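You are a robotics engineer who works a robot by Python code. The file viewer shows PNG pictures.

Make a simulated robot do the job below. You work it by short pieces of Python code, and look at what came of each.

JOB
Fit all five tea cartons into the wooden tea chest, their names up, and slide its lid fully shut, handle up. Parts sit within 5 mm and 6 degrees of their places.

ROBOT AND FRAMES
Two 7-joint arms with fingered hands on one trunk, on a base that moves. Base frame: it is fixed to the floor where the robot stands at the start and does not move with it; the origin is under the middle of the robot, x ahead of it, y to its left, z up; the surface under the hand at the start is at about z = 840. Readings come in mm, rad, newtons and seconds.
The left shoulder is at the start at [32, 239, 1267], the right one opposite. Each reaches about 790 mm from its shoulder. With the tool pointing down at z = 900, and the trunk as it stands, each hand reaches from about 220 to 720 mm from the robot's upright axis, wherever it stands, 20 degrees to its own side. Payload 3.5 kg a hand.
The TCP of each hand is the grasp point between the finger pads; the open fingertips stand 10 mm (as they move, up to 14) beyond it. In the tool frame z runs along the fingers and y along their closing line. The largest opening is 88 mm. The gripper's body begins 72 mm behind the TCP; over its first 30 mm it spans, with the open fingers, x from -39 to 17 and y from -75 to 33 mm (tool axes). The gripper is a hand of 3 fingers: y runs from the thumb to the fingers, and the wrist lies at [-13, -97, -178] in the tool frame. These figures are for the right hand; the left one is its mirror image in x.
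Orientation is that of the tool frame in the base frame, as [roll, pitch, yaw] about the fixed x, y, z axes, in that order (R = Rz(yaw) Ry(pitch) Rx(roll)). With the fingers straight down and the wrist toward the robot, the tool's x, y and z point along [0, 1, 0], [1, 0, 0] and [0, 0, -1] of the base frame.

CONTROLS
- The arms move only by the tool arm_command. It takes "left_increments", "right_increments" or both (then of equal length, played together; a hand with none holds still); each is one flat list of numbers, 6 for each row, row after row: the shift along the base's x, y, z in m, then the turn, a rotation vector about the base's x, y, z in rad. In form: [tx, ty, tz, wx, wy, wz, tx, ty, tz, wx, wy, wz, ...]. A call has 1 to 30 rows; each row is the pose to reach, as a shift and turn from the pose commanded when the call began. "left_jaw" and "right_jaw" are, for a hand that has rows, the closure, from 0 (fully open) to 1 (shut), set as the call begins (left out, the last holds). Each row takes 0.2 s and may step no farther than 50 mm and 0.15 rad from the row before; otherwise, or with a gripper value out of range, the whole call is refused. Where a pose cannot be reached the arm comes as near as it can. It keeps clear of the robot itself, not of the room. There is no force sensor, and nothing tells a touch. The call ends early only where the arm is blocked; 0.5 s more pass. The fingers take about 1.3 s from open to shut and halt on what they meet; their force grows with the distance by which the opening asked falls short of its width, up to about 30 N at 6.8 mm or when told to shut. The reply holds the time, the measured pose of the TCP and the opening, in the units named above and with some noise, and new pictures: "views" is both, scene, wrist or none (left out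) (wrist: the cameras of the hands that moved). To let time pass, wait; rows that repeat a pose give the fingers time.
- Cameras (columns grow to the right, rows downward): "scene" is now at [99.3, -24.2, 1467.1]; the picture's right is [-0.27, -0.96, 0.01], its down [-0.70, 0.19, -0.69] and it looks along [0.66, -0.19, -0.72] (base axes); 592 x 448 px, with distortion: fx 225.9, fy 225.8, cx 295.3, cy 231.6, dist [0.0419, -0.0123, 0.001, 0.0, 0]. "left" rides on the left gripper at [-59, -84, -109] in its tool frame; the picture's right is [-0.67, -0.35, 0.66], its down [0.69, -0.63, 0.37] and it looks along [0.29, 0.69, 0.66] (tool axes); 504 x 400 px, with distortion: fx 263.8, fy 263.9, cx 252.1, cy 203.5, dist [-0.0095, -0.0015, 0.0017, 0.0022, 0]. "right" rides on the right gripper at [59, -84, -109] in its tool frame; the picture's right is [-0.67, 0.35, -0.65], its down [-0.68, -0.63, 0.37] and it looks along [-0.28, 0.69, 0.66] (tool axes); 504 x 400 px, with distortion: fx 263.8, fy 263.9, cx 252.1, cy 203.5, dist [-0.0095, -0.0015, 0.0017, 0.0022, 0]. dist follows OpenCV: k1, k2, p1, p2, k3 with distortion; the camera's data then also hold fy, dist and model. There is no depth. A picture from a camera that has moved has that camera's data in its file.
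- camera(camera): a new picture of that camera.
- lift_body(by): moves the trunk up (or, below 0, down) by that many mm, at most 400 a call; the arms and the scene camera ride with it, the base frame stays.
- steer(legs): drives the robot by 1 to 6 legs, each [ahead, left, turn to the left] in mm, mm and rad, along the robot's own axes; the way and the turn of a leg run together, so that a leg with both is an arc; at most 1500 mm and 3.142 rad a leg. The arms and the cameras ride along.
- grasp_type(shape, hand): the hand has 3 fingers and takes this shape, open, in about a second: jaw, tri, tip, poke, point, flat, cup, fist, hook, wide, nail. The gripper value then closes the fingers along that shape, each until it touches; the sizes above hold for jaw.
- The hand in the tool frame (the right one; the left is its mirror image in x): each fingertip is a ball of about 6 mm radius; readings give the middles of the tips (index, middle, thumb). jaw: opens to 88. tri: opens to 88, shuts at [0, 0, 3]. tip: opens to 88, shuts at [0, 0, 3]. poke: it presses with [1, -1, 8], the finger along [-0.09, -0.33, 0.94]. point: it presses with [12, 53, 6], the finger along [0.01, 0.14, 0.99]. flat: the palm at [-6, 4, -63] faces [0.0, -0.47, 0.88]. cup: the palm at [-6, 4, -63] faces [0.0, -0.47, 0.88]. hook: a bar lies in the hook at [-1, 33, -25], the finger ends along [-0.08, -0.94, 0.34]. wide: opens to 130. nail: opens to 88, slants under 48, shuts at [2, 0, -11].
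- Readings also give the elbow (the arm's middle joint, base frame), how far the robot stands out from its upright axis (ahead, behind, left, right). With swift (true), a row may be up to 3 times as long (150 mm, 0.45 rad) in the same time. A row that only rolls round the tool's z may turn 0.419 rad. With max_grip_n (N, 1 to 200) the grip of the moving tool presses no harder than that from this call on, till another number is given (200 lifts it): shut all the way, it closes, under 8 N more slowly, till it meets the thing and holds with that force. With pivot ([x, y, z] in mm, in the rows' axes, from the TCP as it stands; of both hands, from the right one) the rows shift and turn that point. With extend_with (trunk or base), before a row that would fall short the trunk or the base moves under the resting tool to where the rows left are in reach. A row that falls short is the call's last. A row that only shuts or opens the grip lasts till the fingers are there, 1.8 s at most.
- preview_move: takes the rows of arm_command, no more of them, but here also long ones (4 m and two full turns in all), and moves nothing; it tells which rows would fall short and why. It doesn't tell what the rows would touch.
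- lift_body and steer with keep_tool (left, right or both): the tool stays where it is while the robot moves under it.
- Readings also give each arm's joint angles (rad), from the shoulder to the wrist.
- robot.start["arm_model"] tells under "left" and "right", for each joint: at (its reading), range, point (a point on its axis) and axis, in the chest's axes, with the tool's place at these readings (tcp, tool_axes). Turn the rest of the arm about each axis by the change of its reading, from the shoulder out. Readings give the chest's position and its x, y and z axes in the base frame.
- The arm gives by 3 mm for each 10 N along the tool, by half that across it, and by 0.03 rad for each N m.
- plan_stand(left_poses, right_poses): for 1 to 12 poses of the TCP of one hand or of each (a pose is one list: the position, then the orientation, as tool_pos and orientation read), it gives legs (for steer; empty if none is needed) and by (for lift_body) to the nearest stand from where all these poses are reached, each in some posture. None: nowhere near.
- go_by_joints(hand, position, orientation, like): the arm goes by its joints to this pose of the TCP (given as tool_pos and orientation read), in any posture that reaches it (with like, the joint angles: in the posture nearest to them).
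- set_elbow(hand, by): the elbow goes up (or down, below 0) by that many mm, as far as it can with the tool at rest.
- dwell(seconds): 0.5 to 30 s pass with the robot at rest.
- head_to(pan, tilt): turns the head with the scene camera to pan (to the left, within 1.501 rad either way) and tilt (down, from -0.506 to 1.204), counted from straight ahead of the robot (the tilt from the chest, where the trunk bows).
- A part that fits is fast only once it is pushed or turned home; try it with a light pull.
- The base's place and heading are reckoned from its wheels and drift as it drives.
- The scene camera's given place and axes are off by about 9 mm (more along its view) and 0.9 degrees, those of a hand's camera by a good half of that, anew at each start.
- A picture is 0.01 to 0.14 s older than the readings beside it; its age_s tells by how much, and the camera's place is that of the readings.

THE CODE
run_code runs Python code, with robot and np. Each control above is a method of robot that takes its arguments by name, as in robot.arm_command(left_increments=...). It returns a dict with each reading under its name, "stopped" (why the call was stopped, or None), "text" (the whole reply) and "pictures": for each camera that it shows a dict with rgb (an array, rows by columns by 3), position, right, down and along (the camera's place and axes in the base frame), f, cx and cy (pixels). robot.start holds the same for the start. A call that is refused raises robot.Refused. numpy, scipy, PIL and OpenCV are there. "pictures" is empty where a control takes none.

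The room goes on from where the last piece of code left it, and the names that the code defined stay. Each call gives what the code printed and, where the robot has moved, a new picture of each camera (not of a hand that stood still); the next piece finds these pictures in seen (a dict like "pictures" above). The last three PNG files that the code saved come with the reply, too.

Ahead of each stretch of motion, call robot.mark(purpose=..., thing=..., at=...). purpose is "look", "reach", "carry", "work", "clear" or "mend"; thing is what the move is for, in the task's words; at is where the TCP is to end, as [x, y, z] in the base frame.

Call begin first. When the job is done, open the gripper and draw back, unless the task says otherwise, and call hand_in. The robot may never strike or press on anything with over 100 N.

Request:
begin()

```text
The code runs in /workdir/runs/start0.
clock: 0.0
left_tool_pos: [469.3, 242.7, 1079.0]
left_orientation: [-3.141, 0.0, 1.571]
left_grip_width: 87.6
left_shape: jaw
left_fingertips: [[-5.0, 49.8, 1.3], [9.3, 49.6, 3.3], [0.2, -50.1, 0.7]]
left_joint angles: [0.574, 0.119, 0.173, 2.115, 1.192, -2.658, 1.141]
left_elbow: [207.4, 260.8, 1021.1]
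right_tool_pos: [422.4, -196.9, 1071.6]
right_orientation: [-3.138, 0.003, 1.571]
right_grip_width: 87.7
right_shape: jaw
right_fingertips: [[5.0, 49.8, 1.8], [-9.3, 49.9, 2.9], [-0.1, -50.3, 0.8]]
right_joint angles: [0.497, -0.182, 0.134, 2.295, 1.0, -2.8, 1.087]
right_elbow: [173.1, -177.8, 1007.8]
trunk travel left (down, up): [-340.0, 115.0]
robot x, y, heading: [-1.7, 6.5, 0.0]
stands out: [533.0, 230.0, 309.0, 309.0]
chest position: [-15.9, 0.8, 1265.4]
chest axes: [[0.9993, 0.0, -0.0386], [0.0, 1.0, -0.0003], [0.0386, 0.0003, 0.9993]]
head pan, tilt: [-0.272, 0.77]
at 0 s; pictures: scene, right, left
```

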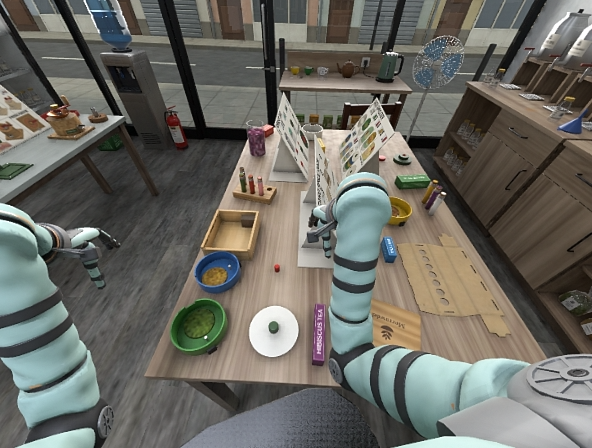

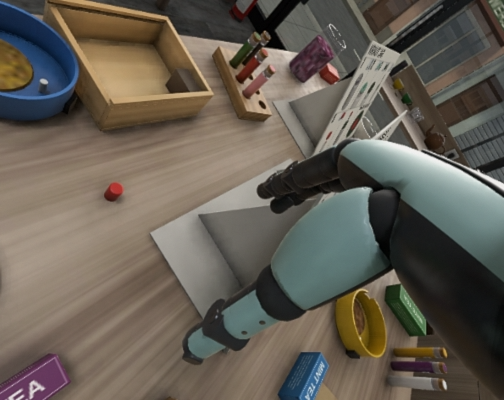

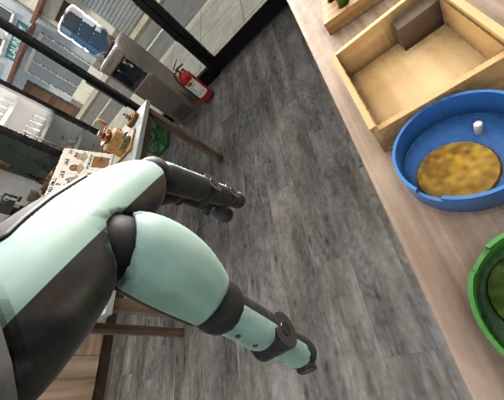

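```python
import cv2, json
from PIL import Image
print(robot.start.keys())
P=robot.start['pictures']
for k,v in P.items():
    print(k,{a:(b if a!='rgb' else b.shape) for a,b in v.items()})
def save(p,name,scale=3,crop=None):
    im=p['rgb'] if isinstance(p,dict) else p
    if crop is not None:
        x0,y0,x1,y1=crop; im=im[y0:y1,x0:x1]
    im=cv2.resize(im,None,fx=scale,fy=scale,interpolation=cv2.INTER_CUBIC)
    Image.fromarray(im).save(name)
save(P['scene'],'s0.png',4,(140,90,540,400))
save(P['right'],'r0.png',3)
print(robot.start['arm_model'])
```

```text
dict_keys(['stopped', 'text', 'clock', 'left_tool_pos', 'left_orientation', 'left_grip_width', 'left_shape', 'left_fingertips', 'left_joint angles', 'left_elbow', 'right_tool_pos', 'right_orientation', 'right_grip_width', 'right_shape', 'right_fingertips', 'right_joint angles', 'right_elbow', 'trunk travel left (down, up)', 'robot x, y, heading', 'stands out', 'chest position', 'chest axes', 'head pan, tilt', 'pictures', 'arm_model'])
scene {'position': array([  99.3,  -24.2, 1467.1]), 'right': array([-0.2692, -0.963 ,  0.0107]), 'down': array([-0.6976,  0.1873, -0.6916]), 'along': array([ 0.664 , -0.1937, -0.7222]), 'f': 225.9, 'cx': 295.3, 'cy': 231.6, 'fy': 225.8, 'dist': array([ 0.0419, -0.0123,  0.001 ,  0.    ,  0.    ]), 'model': 'radial', 'age_s': 0.054, 'rgb': (448, 592, 3)}
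right {'position': array([ 339.2, -136. , 1182.2]), 'right': array([ 0.3492, -0.6696,  0.6556]), 'down': array([-0.6305, -0.6854, -0.3641]), 'along': array([ 0.6932, -0.2863, -0.6615]), 'f': 263.8, 'cx': 252.1, 'cy': 203.5, 'fy': 263.9, 'dist': array([-0.0095, -0.0015,  0.0017,  0.0022,  0.    ]), 'model': 'radial', 'age_s': 0.046, 'rgb': (400, 504, 3)}
left {'position': array([ 384.6,  184.4, 1189.3]), 'right': array([-0.3489, -0.6698, -0.6555]), 'down': array([-0.6299,  0.6855, -0.3652]), 'along': array([ 0.6939,  0.2854, -0.6611]), 'f': 263.8, 'cx': 252.1, 'cy': 203.5, 'fy': 263.9, 'dist': array([-0.0095, -0.0015,  0.0017,  0.0022,  0.    ]), 'model': 'radial', 'age_s': 0.025, 'rgb': (400, 504, 3)}
{'left': {'at': [0.57404, 0.11886, 0.17314, 2.11621, 1.19206, -2.65814, 1.14214], 'range': [[-1.15192, 2.96706], [-0.40143, 2.56563], [-2.56563, 2.56563], [0.03491, 2.51327], [-2.86234, 2.86234], [-2.86234, 2.86234], [-3.00197, 3.00197]], 'point': [[37.4, 172.6, 1.2], [48.2, 239.1, 4.3], [96.6, 245.6, -71.7], [233.9, 261.2, -233.5], [300.3, 260.6, -164.2], [386.3, 255.2, 10.0], [421.1, 255.2, -32.6]], 'axis': [[0.0006, -0.9552, -0.2958], [0.8387, -0.1606, 0.5204], [-0.5358, -0.0723, 0.8413], [0.0485, -0.9973, -0.0548], [-0.4427, 0.0277, -0.8962], [-0.9263, -0.3599, -0.1117], [-0.6329, -0.001, 0.7742]], 'slides': [False, False, False, False, False, False, False], 'tcp': [490.2, 242.7, -163.9], 'tool_axes': [[-0.0001, 1.0, 0.0012], [0.9992, 0.0001, 0.0395], [0.0395, 0.0012, -0.9992]]}, 'right': {'at': [0.49672, -0.18117, 0.13422, 2.29493, 1.0006, -2.79898, 1.08769], 'range': [[-1.15192, 2.96706], [-0.40143, 2.56563], [-2.56563, 2.56563], [0.03491, 2.51327], [-2.86234, 2.86234], [-2.86234, 2.86234], [-3.00197, 3.00197]], 'point': [[37.4, -173.4, 1.1], [46.9, -240.1, 3.4], [85.2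, -220.9, -76.2], [200.6, -175.9, -249.2], [263.0, -183.3, -176.6], [339.4, -209.2, 0.2], [374.2, -209.2, -42.4]], 'axis': [[-0.0006, -0.9554, 0.2952], [-0.8783, -0.1407, -0.457], [0.4241, 0.2122, -0.8804], [0.1012, -0.9772, -0.1867], [0.3932, -0.1331, 0.9098], [0.9101, -0.4027, 0.0975], [0.6324, -0.0005, -0.7747]], 'slides': [False, False, False, False, False, False, False], 'tcp': [443.1, -196.6, -173.7], 'tool_axes': [[0.0005, 1.0, -0.0002], [0.9993, -0.0005, 0.0388], [0.0388, -0.0003, -0.9992]]}}
at 0 s; pictures: s0.png, r0.png
```

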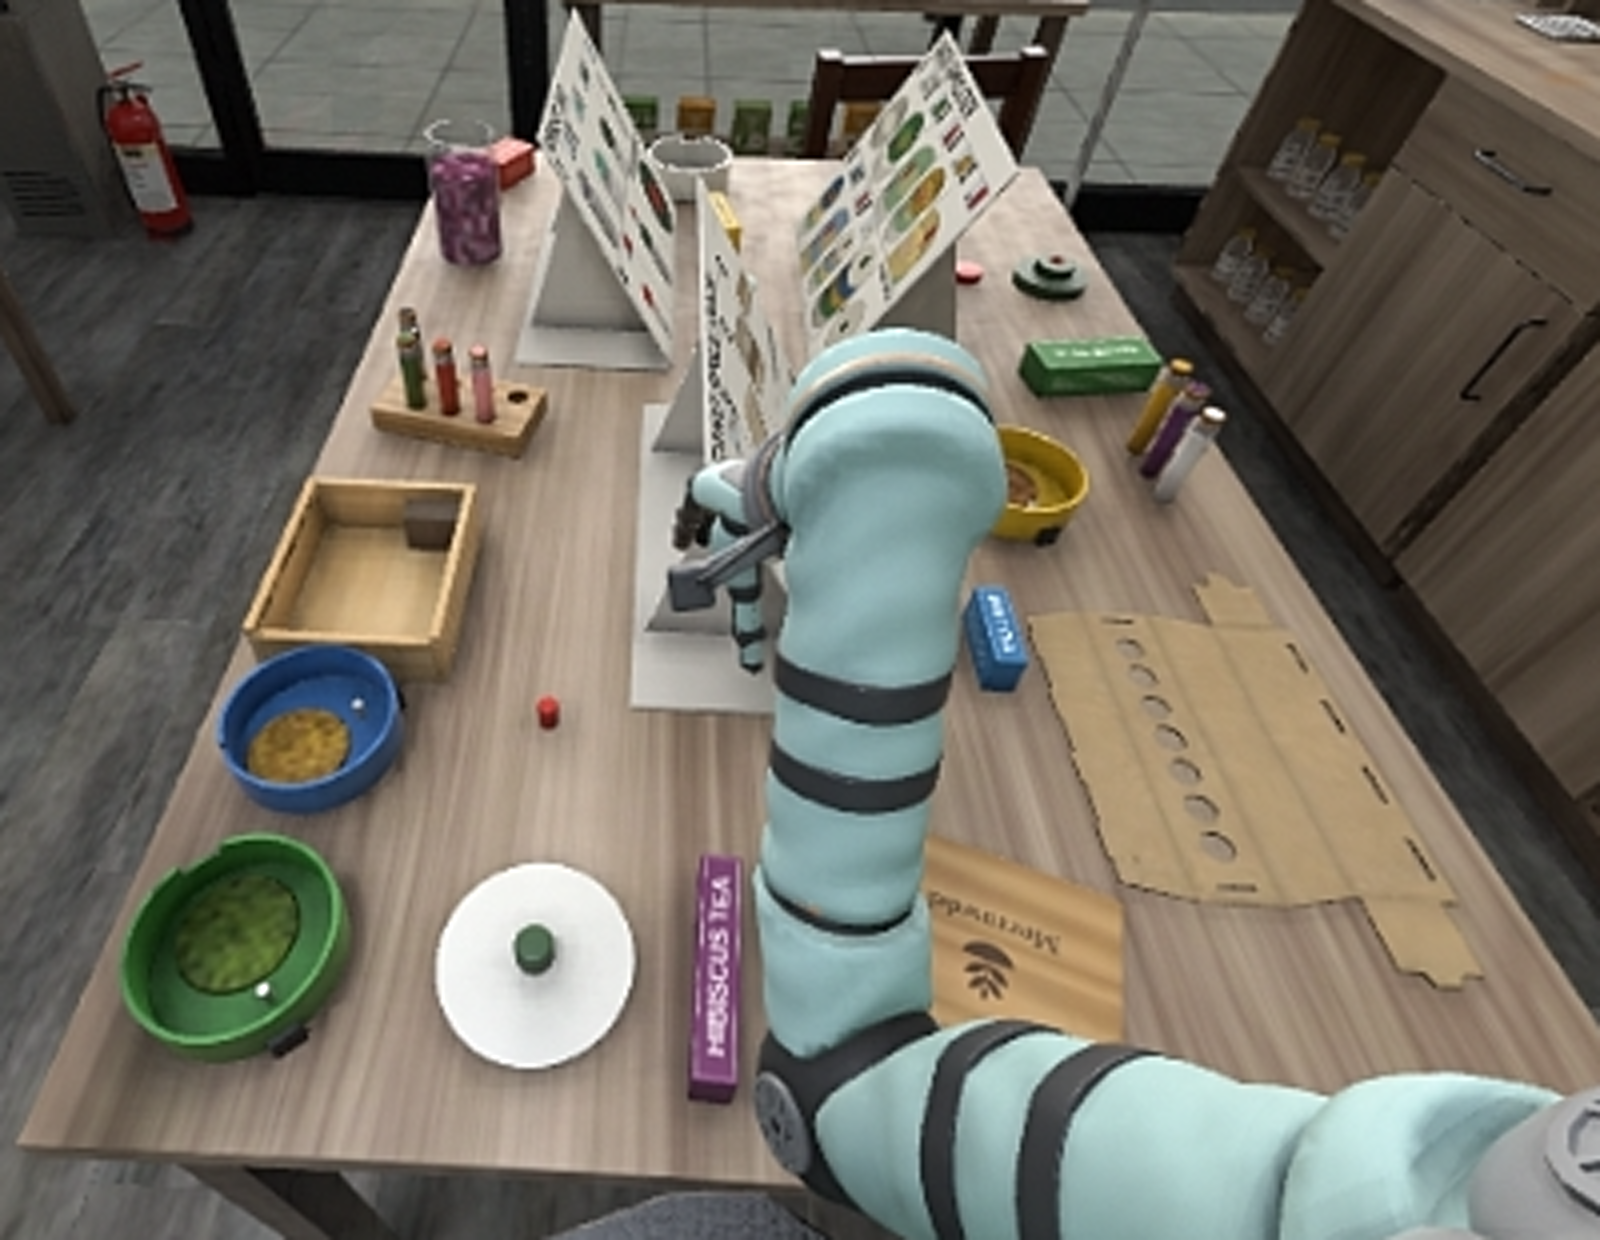

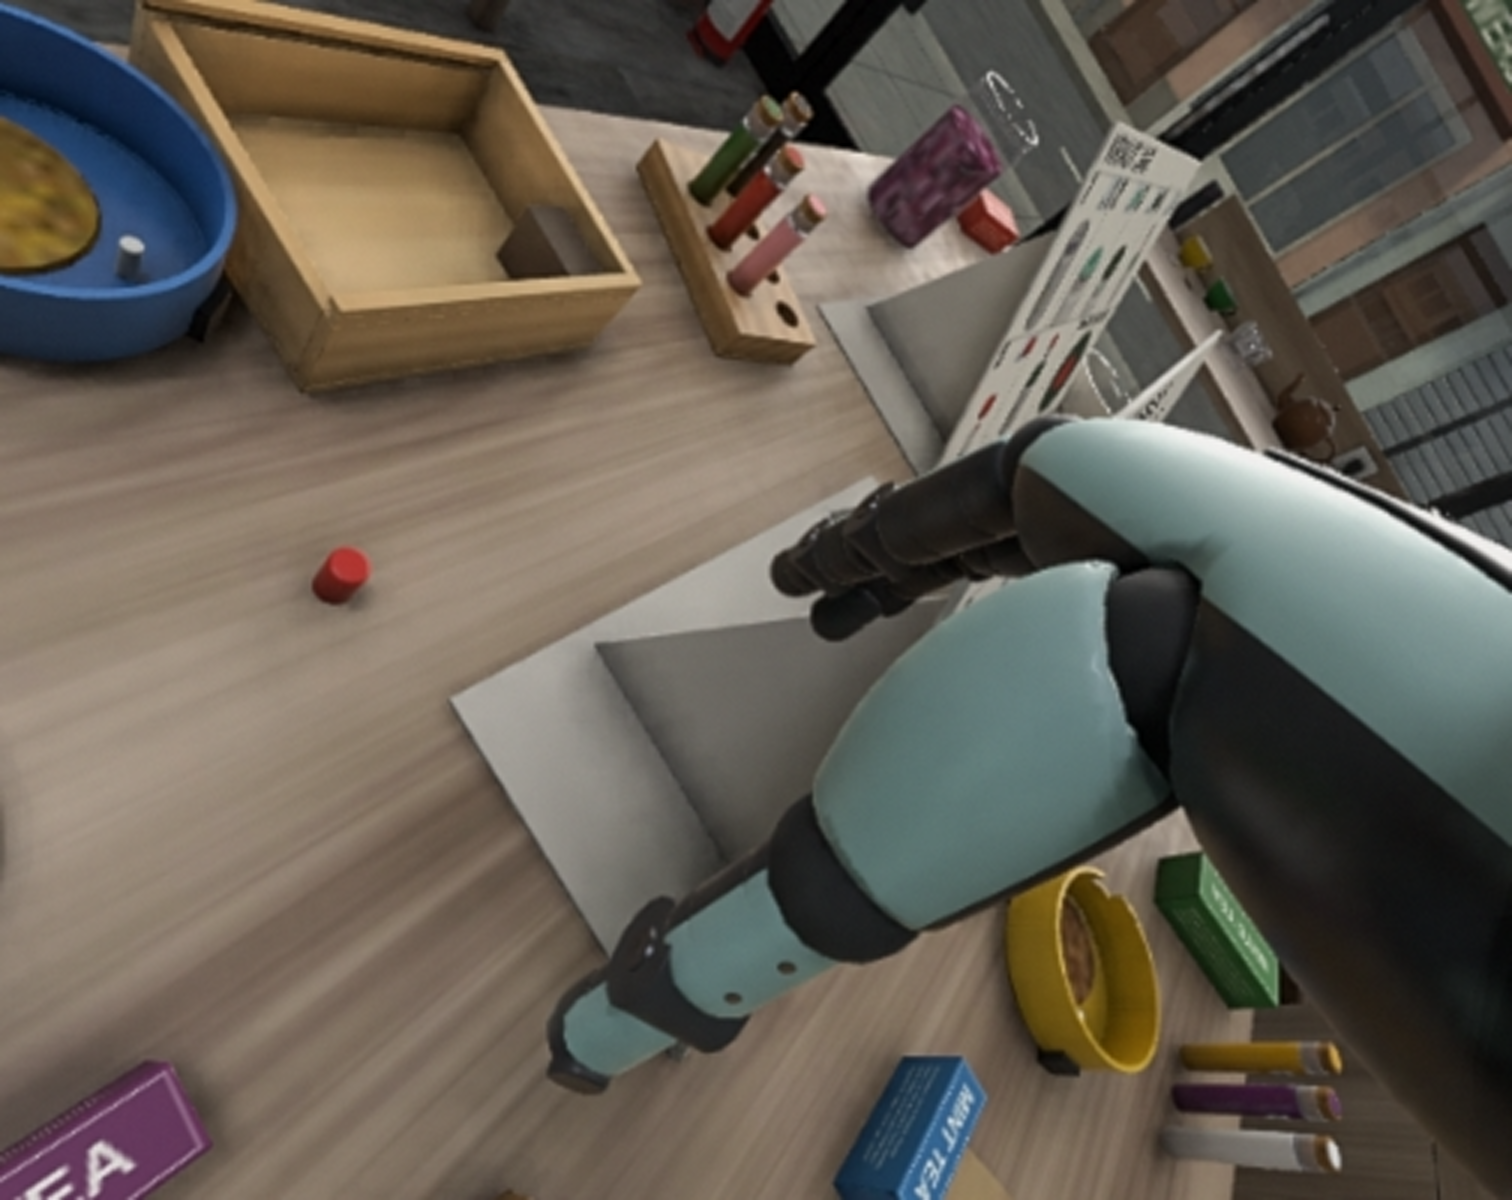

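```python
def Kd(p):
    K=np.array([[p['f'],0,p['cx']],[0,p.get('fy',p['f']),p['cy']],[0,0,1.]])
    return K,np.array(p.get('dist',np.zeros(5)),float)
def Rc(p):
    R=np.array([p['right'],p['down'],p['along']],float).T
    u,s,vt=np.linalg.svd(R); return u@vt
def ray(p,uv):
    K,d=Kd(p)
    n=cv2.undistortPointsIter(np.array(uv,float).reshape(-1,1,2),K,d,None,None,(3,50,1e-9)).reshape(-1,2)
    r=np.c_[n,np.ones(len(n))]@Rc(p).T
    return r/np.linalg.norm(r,axis=1)[:,None]
def onz(p,uv,z):
    r=ray(p,uv); o=np.array(p['position'],float)
    t=(z-o[2])/r[:,2]
    out=o+r*t[:,None]
    return out if np.ndim(uv)>1 else out[0]
def proj(p,X):
    K,d=Kd(p); X=np.array(X,float)
    Y=(X.reshape(-1,3)-p['position'])@Rc(p)
    uv,_=cv2.projectPoints(Y,np.zeros(3),np.zeros(3),K,d)
    uv=uv.reshape(-1,2)
    return uv if X.ndim>1 else uv[0]
def tri(obs):
    A=np.zeros((3,3));b=np.zeros(3)
    for p,uv in obs:
        r=ray(p,uv)[0];M=np.eye(3)-np.outer(r,r);A+=M;b+=M@p['position']
    X=np.linalg.solve(A,b)
    return X,[np.round(proj(p,X)-uv,1) for p,uv in obs]
np.set_printoptions(precision=1,suppress=True,linewidth=150)
S0=P['scene'];R0=P['right'];L0=P['left']
def c(u,v,s=4,o=(140,90)): return ((u+.5)/s-.5+o[0],(v+.5)/s-.5+o[1])
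for n,uv,z in [('tableNL',c(20,1143),840),('tableFL',c(455,155),840),('tableFR',c(1040,168),840),('tableR',c(1598,1030),840),('near edge',c(780,1185),840),
  ('purple',c(715,970),870),('blue',c(997,628),870),('green',c(1093,350),870),('red',c(510,150),870),('yellow',c(725,205),870),('lid',c(985,950),846),
  ('chest',c(248,630),900),('chest',c(438,650),900),('chest',c(476,485),900),('chest',c(310,480),900),('redcap',c(547,705),860),
  ('signbase',c(633,706),840),('signbase',c(643,405),840)]:
    print(n,onz(S0,uv,z))
def cr(u,v,s=3): return ((u+.5)/s-.5,(v+.5)/s-.5)
print(tri([(S0,c(633,706)),(R0,cr(452,699))]))
print(tri([(S0,c(547,705)),(R0,cr(348,567))]))
print(tri([(S0,c(476,485)),(R0,cr(640,283))]))
print(tri([(S0,c(310,480)),(R0,cr(502,50))]))
def ortho(p,z,xr,yr,res=1.0):
    xs=np.arange(xr[1],xr[0],-res);ys=np.arange(yr[1],yr[0],-res)
    Y,X=np.meshgrid(ys,xs)
    pts=np.c_[X.ravel(),Y.ravel(),np.full(X.size,z)]
    uv=proj(p,pts).astype(np.float32)
    cam=(pts-p['position'])@Rc(p)
    bad=(cam[:,2]<=0)|(np.hypot(cam[:,0],cam[:,1])>1.8*cam[:,2])
    uv[bad]=-10
    return cv2.remap(p['rgb'],uv[:,0].reshape(X.shape),uv[:,1].reshape(X.shape),cv2.INTER_CUBIC)
def grid(im,xr,yr,res,step=100):
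    im=im.copy()
    for x in np.arange(np.ceil(xr[0]/step)*step,xr[1],step):
        r=int(round((xr[1]-x)/res));cv2.line(im,(0,r),(im.shape[1],r),(255,255,0),1) if False else None
        cv2.putText(im,'%d'%x,(0,r),0,0.45,(255,255,0),1)
        for y in np.arange(np.ceil(yr[0]/step)*step,yr[1],step):
            cc=int(round((yr[1]-y)/res));cv2.drawMarker(im,(cc,r),(255,255,0),cv2.MARKER_CROSS,7,1)
    for y in np.arange(np.ceil(yr[0]/step)*step,yr[1],step):
        cc=int(round((yr[1]-y)/res));cv2.putText(im,'%d'%y,(cc,12),0,0.45,(255,255,0),1)
    return im
def so(p,z,xr,yr,res,name,step=100):
    Image.fromarray(grid(ortho(p,z,xr,yr,res),xr,yr,res,step)).save(name)
so(S0,840,(50,1650),(-950,250),1.25,'o.png')
save(P['left'],'l0.png',3)
```

```text
tableNL [319.8 272.6 840. ]
tableFL [1672.7 -179.1  840. ]
tableFR [ 1378.  -1103.3   840. ]
tableR [ 122.7 -683.3  840. ]
near edge [ 179.  -147.5  840. ]
purple [ 290.8 -145.6  870. ]
blue [ 496.1 -475.9  870. ]
green [ 848.5 -818.6  870. ]
red [1596.4 -260.3  870. ]
yellow [1324.5 -530.3  870. ]
lid [ 263.8 -330.6  846. ]
chest [632.4 133.8 900. ]
chest [571.7 -10.  900. ]
chest [761.8 -71.2 900. ]
chest [808.9  78.9 900. ]
redcap [525.2 -86.3 860. ]
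signbase [ 519.4 -157.6  840. ]
signbase [ 922.  -285.6  840. ]
(array([ 534. , -169.8,  810.5]), [array([2.1, 0.8]), array([-1.2, -5. ])])
(array([551.7, -94.2, 812.5]), [array([1.3, 1.4]), array([ 1.1, -4.4])])
(array([826.9, -78.8, 849.5]), [array([ 0.6, -1.1]), array([-2.5,  0.1])])
(array([859.8,  82.9, 865.9]), [array([ 0.5, -1.4]), array([-3.1,  0.6])])
at 0 s; pictures: o.png, l0.png
```

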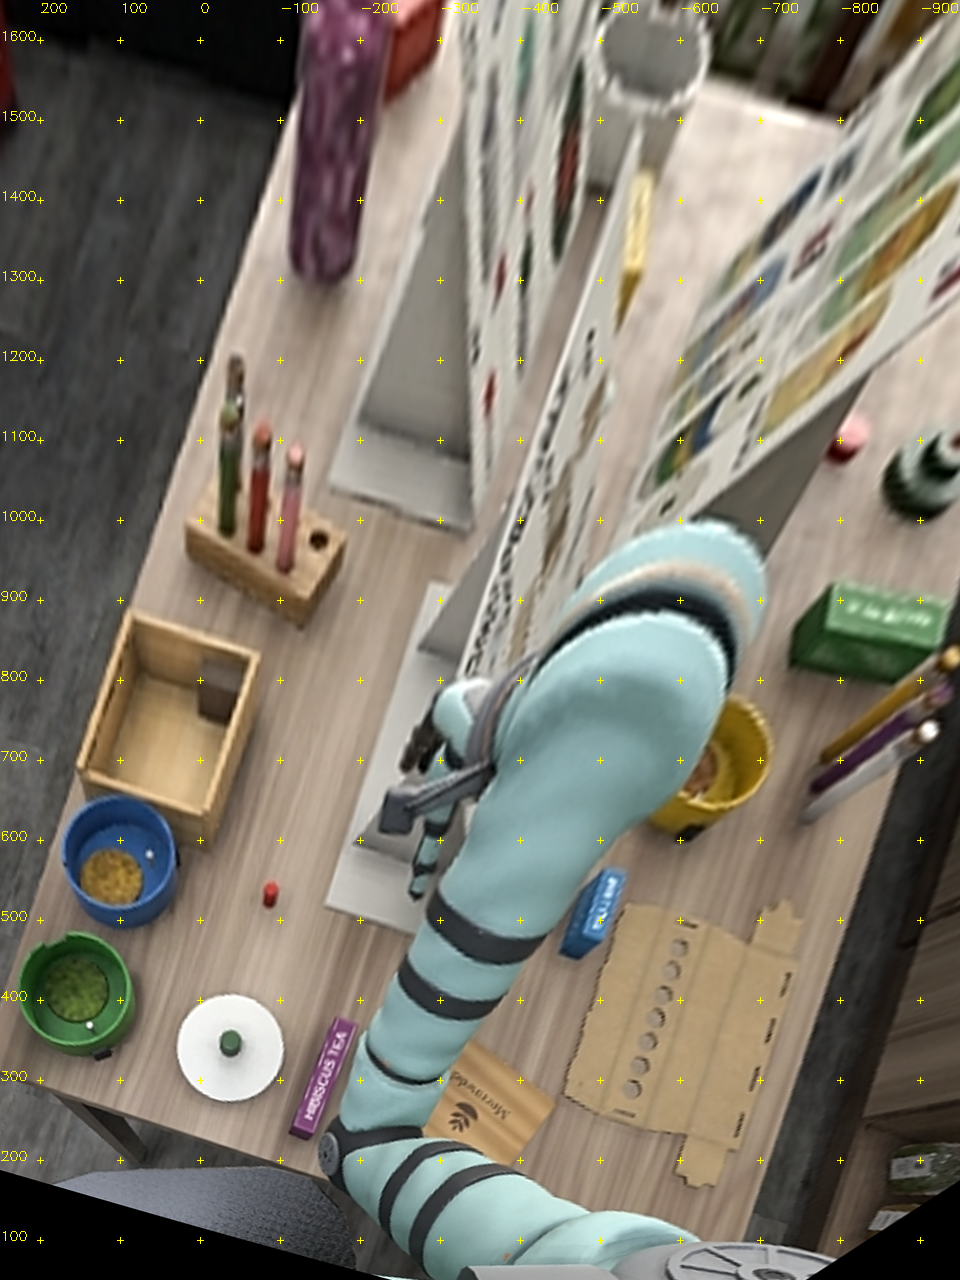

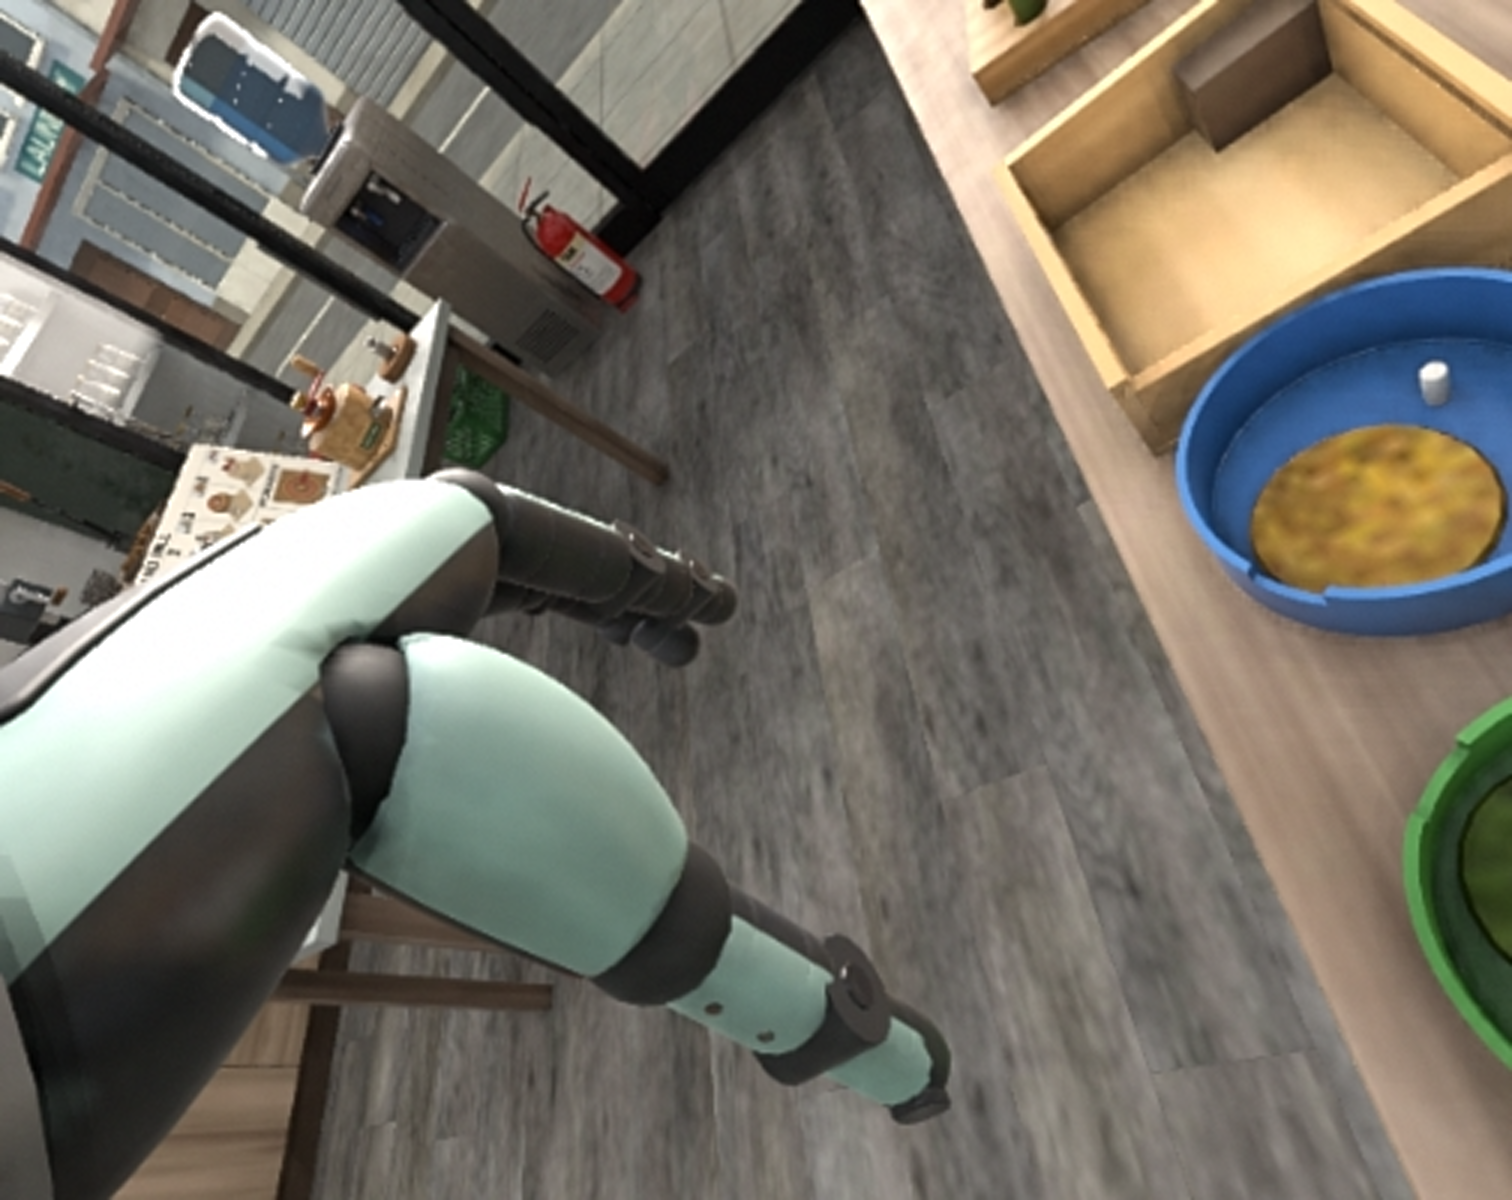

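```python
robot.mark(purpose="look",thing="aisles round the table, tea cartons and lid",at=[422,-197,1072])
r=robot.head_to(pan=-1.15,tilt=0.75); S1=r['pictures']['scene']
r=robot.head_to(pan=0.9,tilt=0.7); S2=r['pictures']['scene']
print(r['text'])
save(S1,'a.png',2.5);save(S2,'b.png',2.5)
```

```text
clock: 4.0
left_tool_pos: [469.4, 242.4, 1079.3]
left_orientation: [-3.141, 0.0, 1.571]
left_grip_width: 87.6
left_shape: jaw
left_fingertips: [[-5.0, 49.8, 1.3], [9.3, 49.6, 3.3], [0.2, -50.1, 0.7]]
left_joint angles: [0.576, 0.117, 0.175, 2.115, 1.194, -2.663, 1.145]
left_elbow: [211.4, 263.8, 1022.7]
right_tool_pos: [422.2, -197.3, 1071.6]
right_orientation: [-3.136, 0.003, 1.571]
right_grip_width: 87.7
right_shape: jaw
right_fingertips: [[5.0, 49.8, 1.8], [-9.3, 49.9, 2.9], [-0.1, -50.3, 0.8]]
right_joint angles: [0.497, -0.183, 0.136, 2.295, 1.002, -2.801, 1.087]
right_elbow: [173.6, -176.7, 1005.3]
trunk travel left (down, up): [-340.0, 115.0]
robot x, y, heading: [-1.7, 6.5, 0.0]
stands out: [533.0, 230.0, 309.0, 309.0]
chest position: [-15.9, 0.8, 1265.4]
chest axes: [[0.9993, 0.0, -0.0386], [0.0, 1.0, -0.0004], [0.0386, 0.0004, 0.9993]]
head pan, tilt: [0.901, 0.7]
at 4 s; pictures: scene, a.png, b.png
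```

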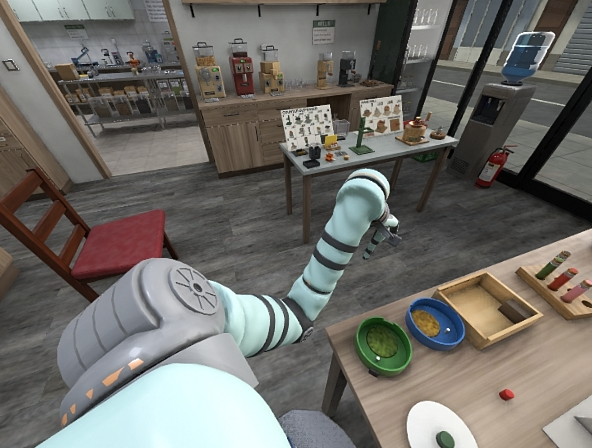

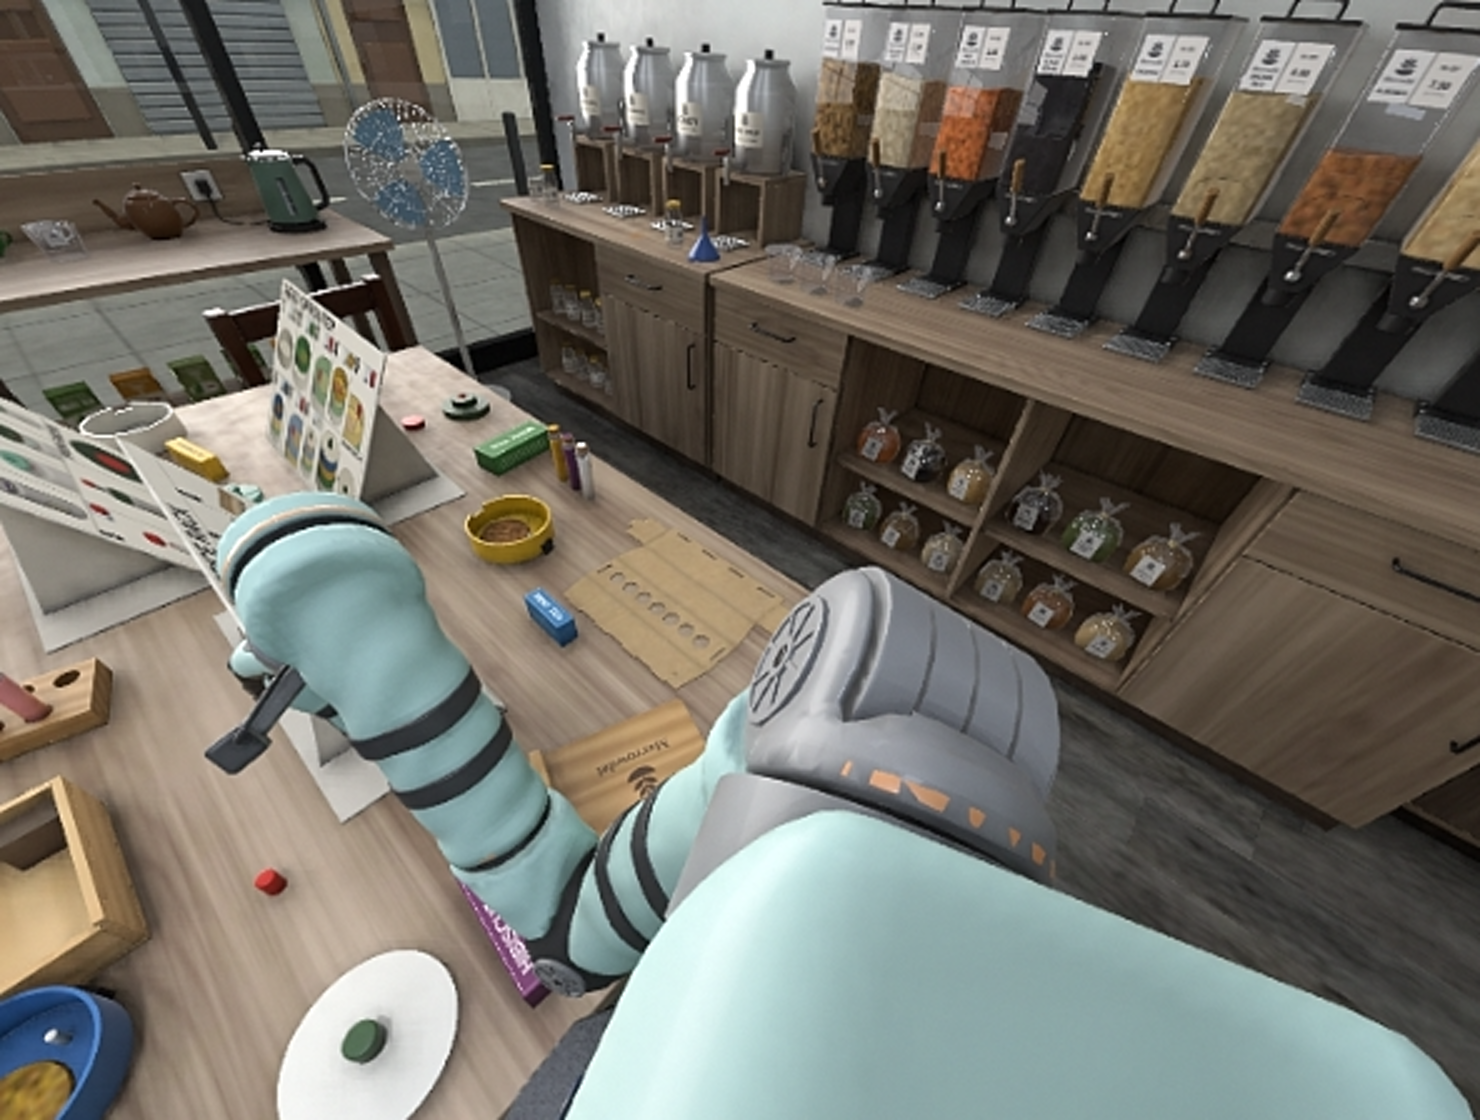

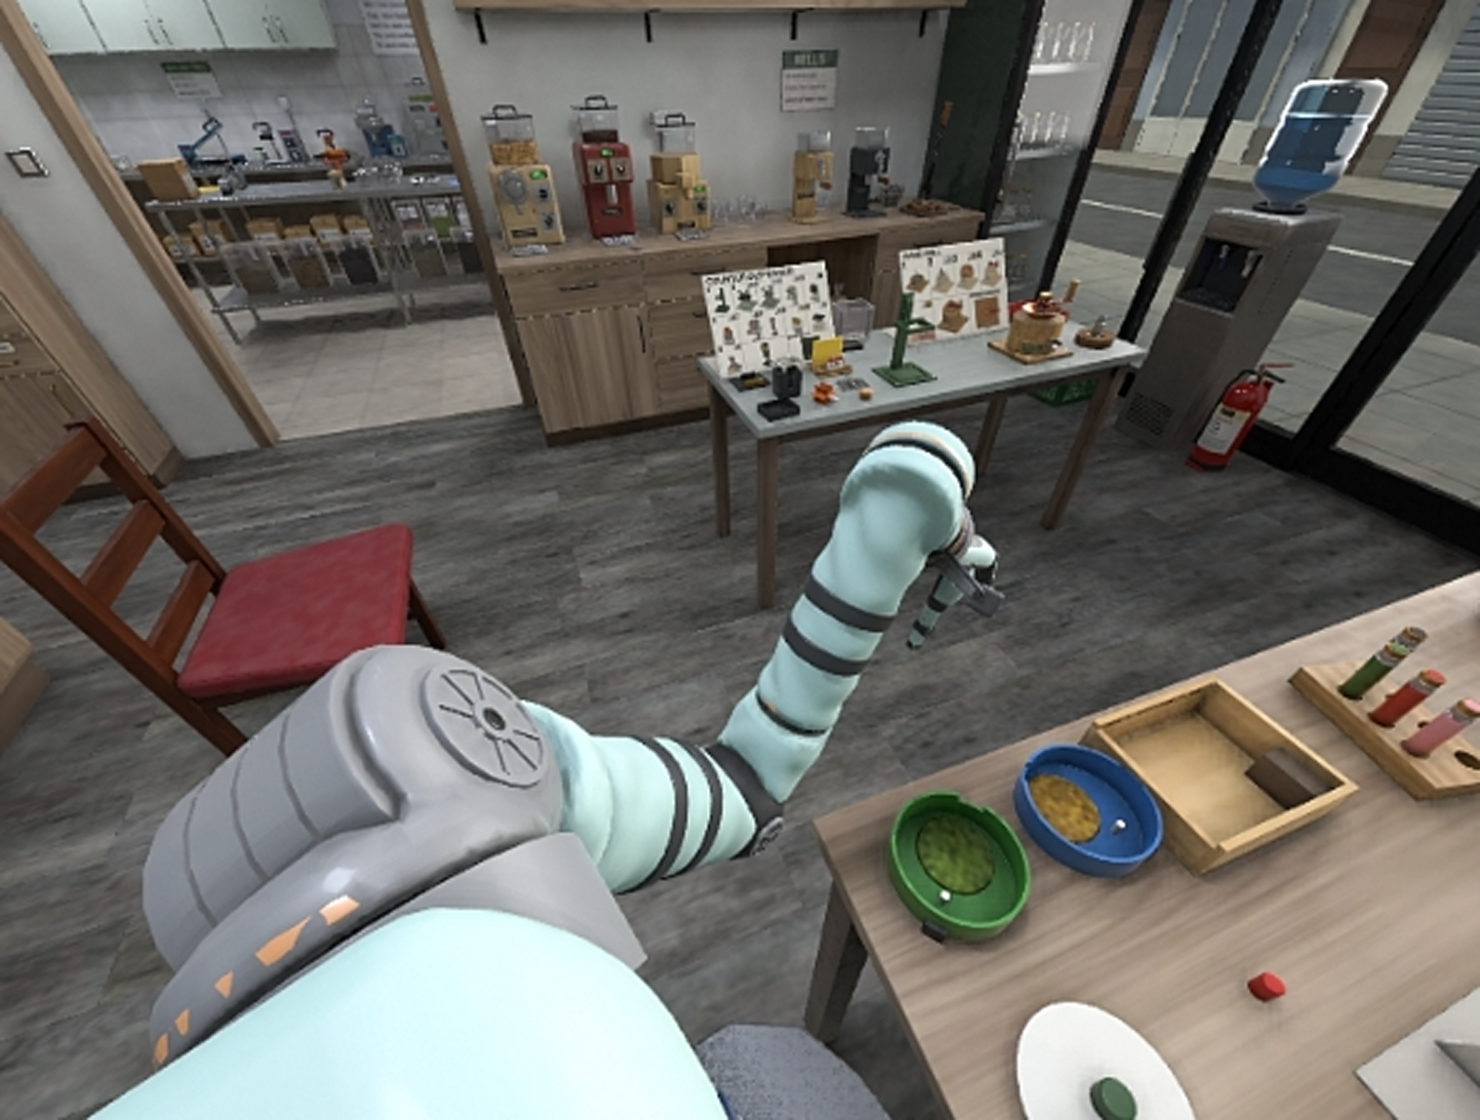

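```python
xr=(-1200,3200);yr=(-2400,2400)
ims=[ortho(p,0,xr,yr,4) for p in (S0,S1,S2)]
m=ims[0].copy()
for im in ims[1:]:
    k=m.sum(2)==0; m[k]=im[k]
Image.fromarray(grid(m,xr,yr,4,400)).save('a.png')
save(S2,'b.png',8,(400,250,560,370))
save(L0,'c.png',6,(320,0,504,170))
def c25(u,v): return ((u+.5)/2.5-.5,(v+.5)/2.5-.5)
for n,p,uv,z in [('cab',S1,c25(1345,828),0),('cab',S1,c25(820,545),0),('cab',S1,c25(545,385),0),('chairleg',S2,c25(445,648),0),('chairseat',S2,c25(410,528),450),('chairseat',S2,c25(180,690),450),('t2leg',S2,c25(765,605),0),('t2leg',S2,c25(1050,527),0),('ext',S2,c25(1210,468),0),('corner',S2,c25(815,822),840),('leg',S2,c25(825,1040),0),('win',S2,c25(1470,565),0)]:
    print(n,onz(p,uv,z))
```

```text
cab [-1179.2 -1351.      0. ]
cab [  418.  -1830.5     0. ]
cab [ 2259.4 -2460.4     0. ]
chairleg [  62.9 1795.3    0. ]
chairseat [ 140.2 1855.3  450. ]
chairseat [-436.4 1531.6  450. ]
t2leg [1059.1 1233.5    0. ]
t2leg [2289.3  818.5    0. ]
ext [3264.1  592.7    0. ]
corner [310.6 268.9 840. ]
leg [333.4 197.1   0. ]
win [3196.2 -282.9    0. ]
at 4 s; pictures: a.png, b.png, c.png
```

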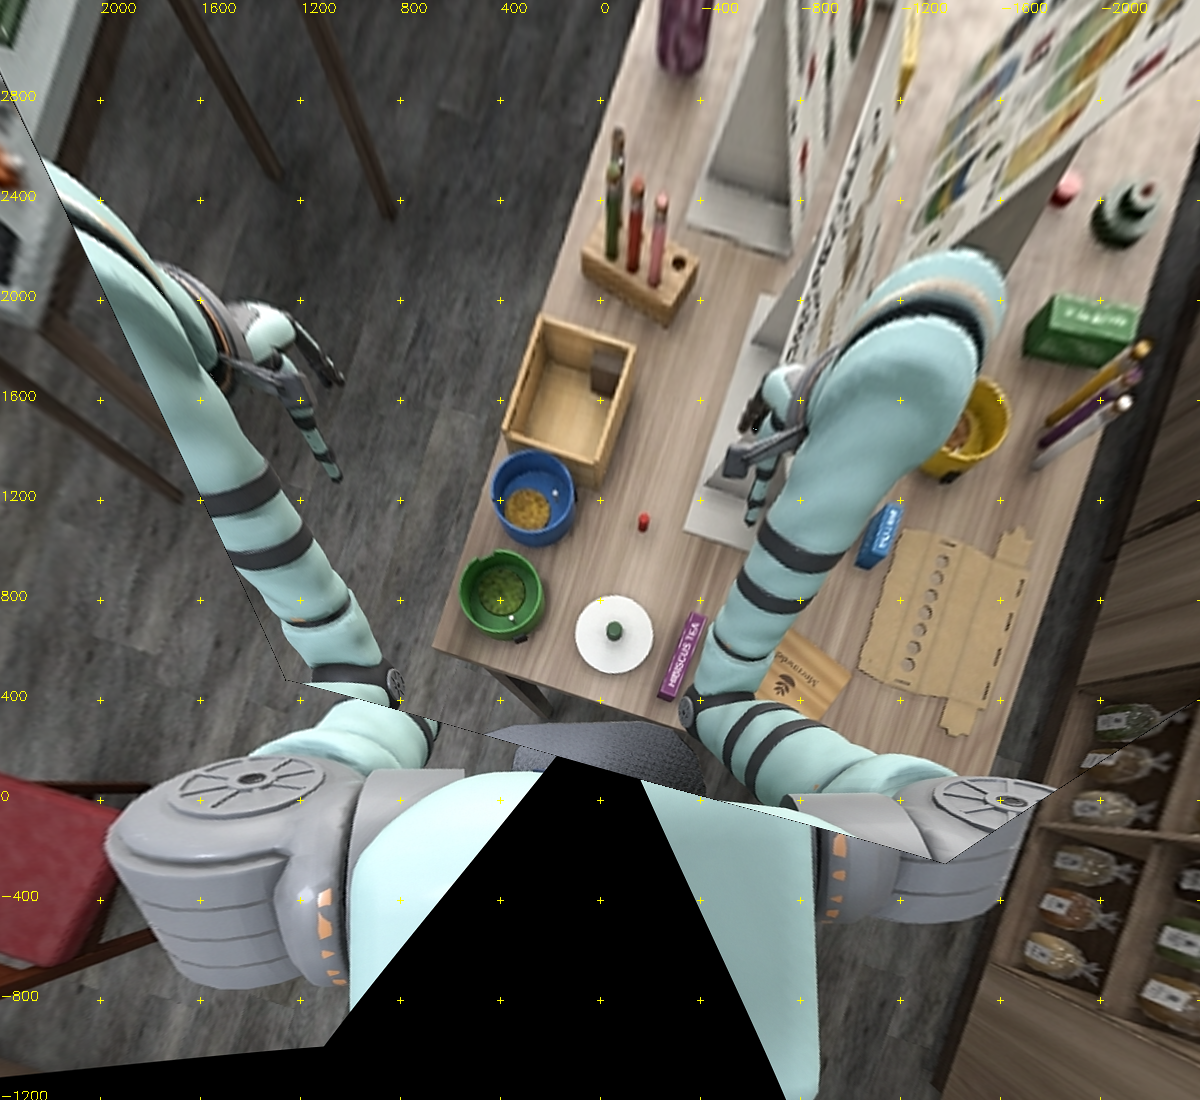

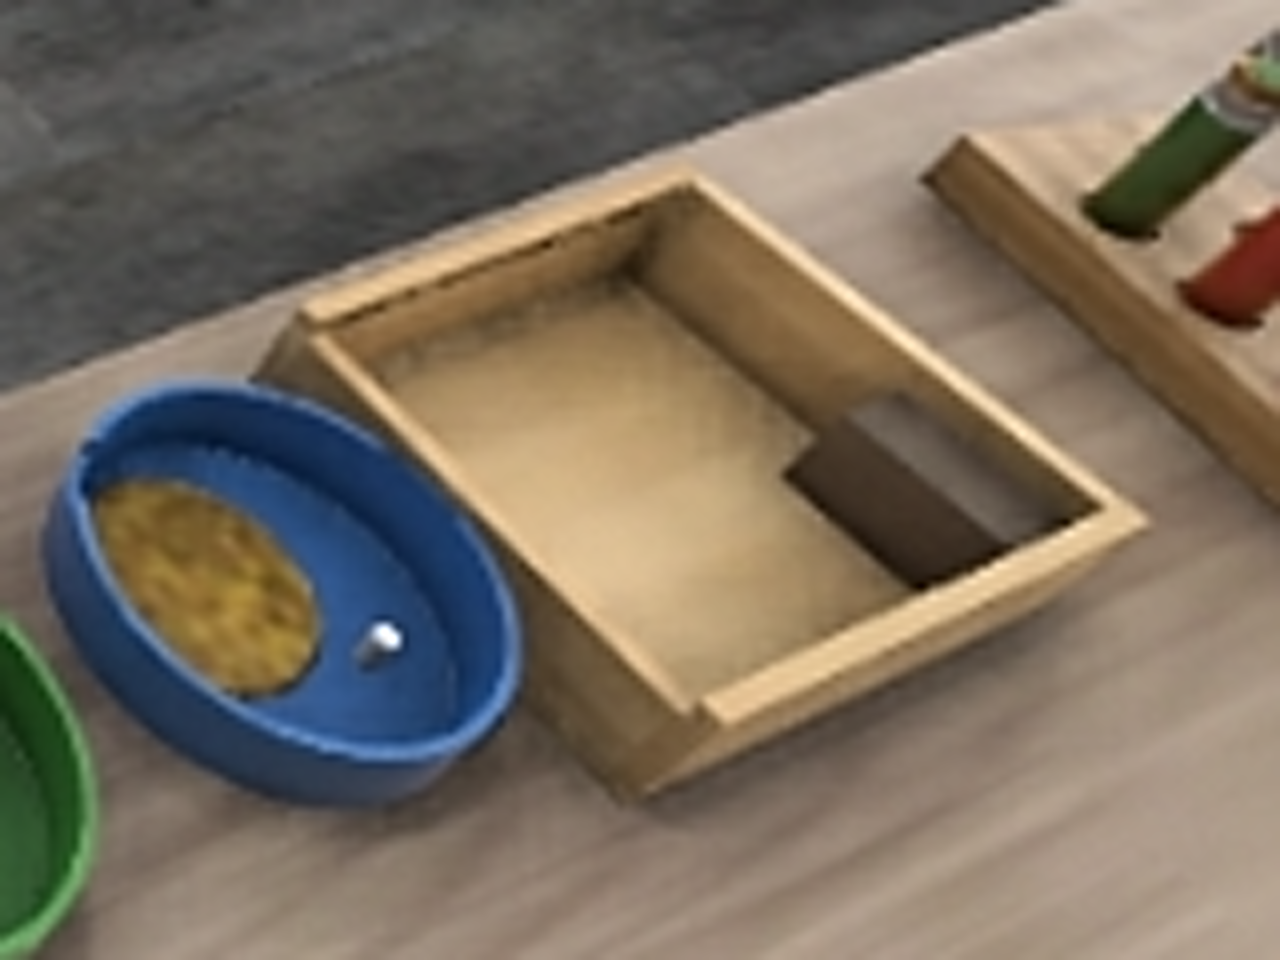

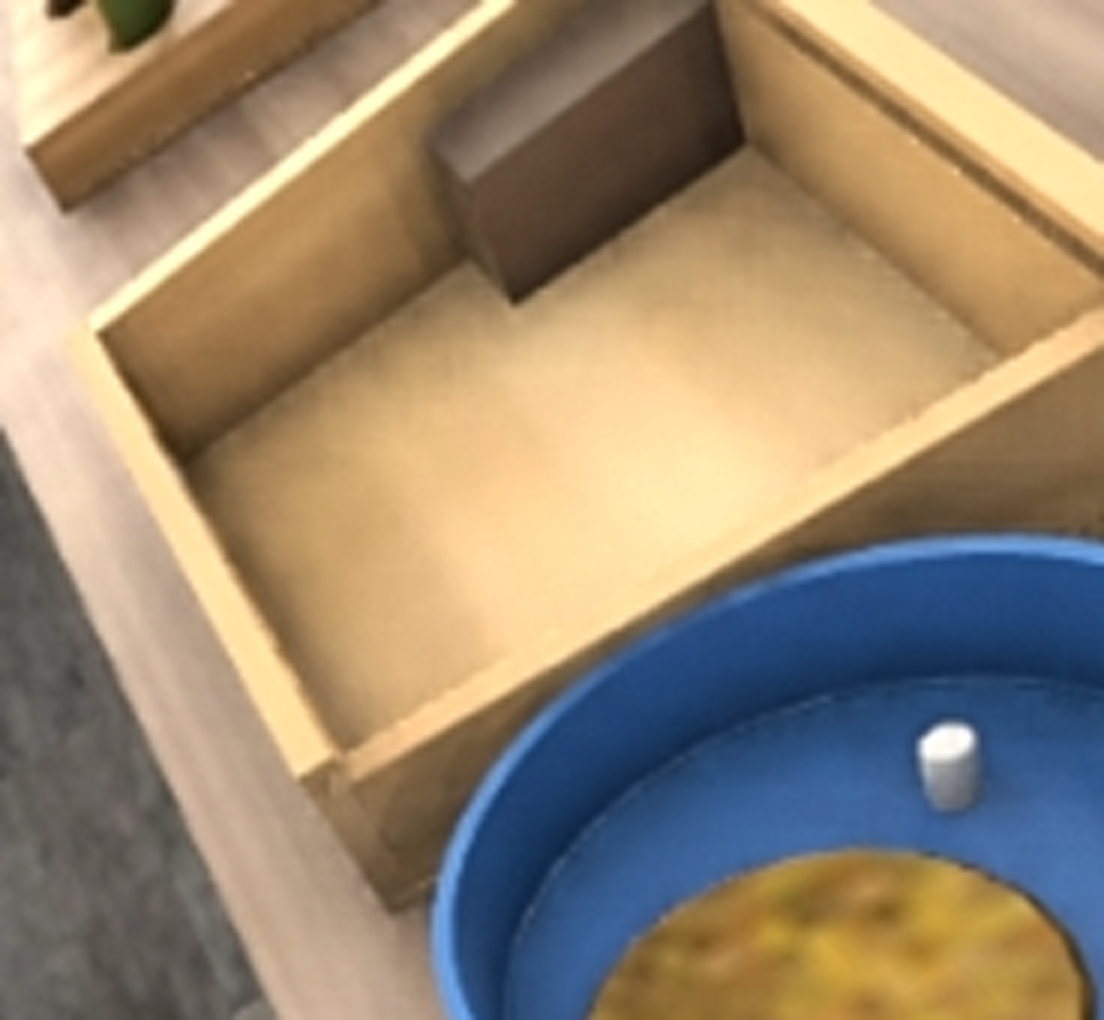

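```python
def snap(cam,n=4):
    ps=[];
    for i in range(n):
        r=robot.camera(camera=cam); ps.append(r['pictures'][cam])
    p=dict(ps[-1]); p['rgb']=np.clip(np.mean([q['rgb'].astype(float) for q in ps],0)+.5,0,255).astype(np.uint8)
    for k in ('position','right','down','along'): p[k]=np.mean([q[k] for q in ps],0)
    p['cam']=cam; p['reading']={k:v for k,v in r.items() if k not in('pictures','text')}
    p['spread']=np.std([q['position'] for q in ps],0)
    return p
S2=snap('scene');R1=snap('right');L1=snap('left')
print(S2['spread'],R1['spread'],L1['spread'],R1['position'],R0['position'],R1['reading'])
def zoom(p,name,crop,s=8,marks=None,lines=None,tick=10):
    x0,y0,x1,y1=crop
    im=cv2.resize(p['rgb'][y0:y1,x0:x1],None,fx=s,fy=s,interpolation=cv2.INTER_CUBIC).copy()
    f=lambda u,v:(int(round(((u-x0+.5)*s-.5)*16)),int(round(((v-y0+.5)*s-.5)*16)))
    if tick:
        for u in range(-(-x0//tick)*tick,x1,tick):
            a=f(u,y0)[0]//16;cv2.line(im,(a,0),(a,6),(255,255,0),1);cv2.putText(im,str(u),(a-12,18),0,0.4,(255,255,0),1)
        for v in range(-(-y0//tick)*tick,y1,tick):
            a=f(x0,v)[1]//16;cv2.line(im,(0,a),(6,a),(255,255,0),1);cv2.putText(im,str(v),(8,a+4),0,0.4,(255,255,0),1)
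    if marks is not None:
        for u,v in marks: cv2.circle(im,f(u,v),40,(255,0,0),1,cv2.LINE_AA,4)
    if lines is not None:
        for l in lines:
            for a,b in zip(l[:-1],l[1:]): cv2.line(im,f(*a),f(*b),(0,255,255),1,cv2.LINE_AA,4)
    Image.fromarray(im).save(name)
zoom(R1,'a.png',(30,0,230,140),7)
zoom(L1,'b.png',(324,0,504,160),7)
zoom(S0,'c.png',(190,195,275,275),14)
```

```text
[0. 0. 0.] [0. 0. 0.] [0. 0. 0.] [ 339.1 -136.3 1182.2] [ 339.2 -136.  1182.2] {'stopped': None, 'taken': ''}
at 4 s; pictures: a.png, b.png, c.png
```

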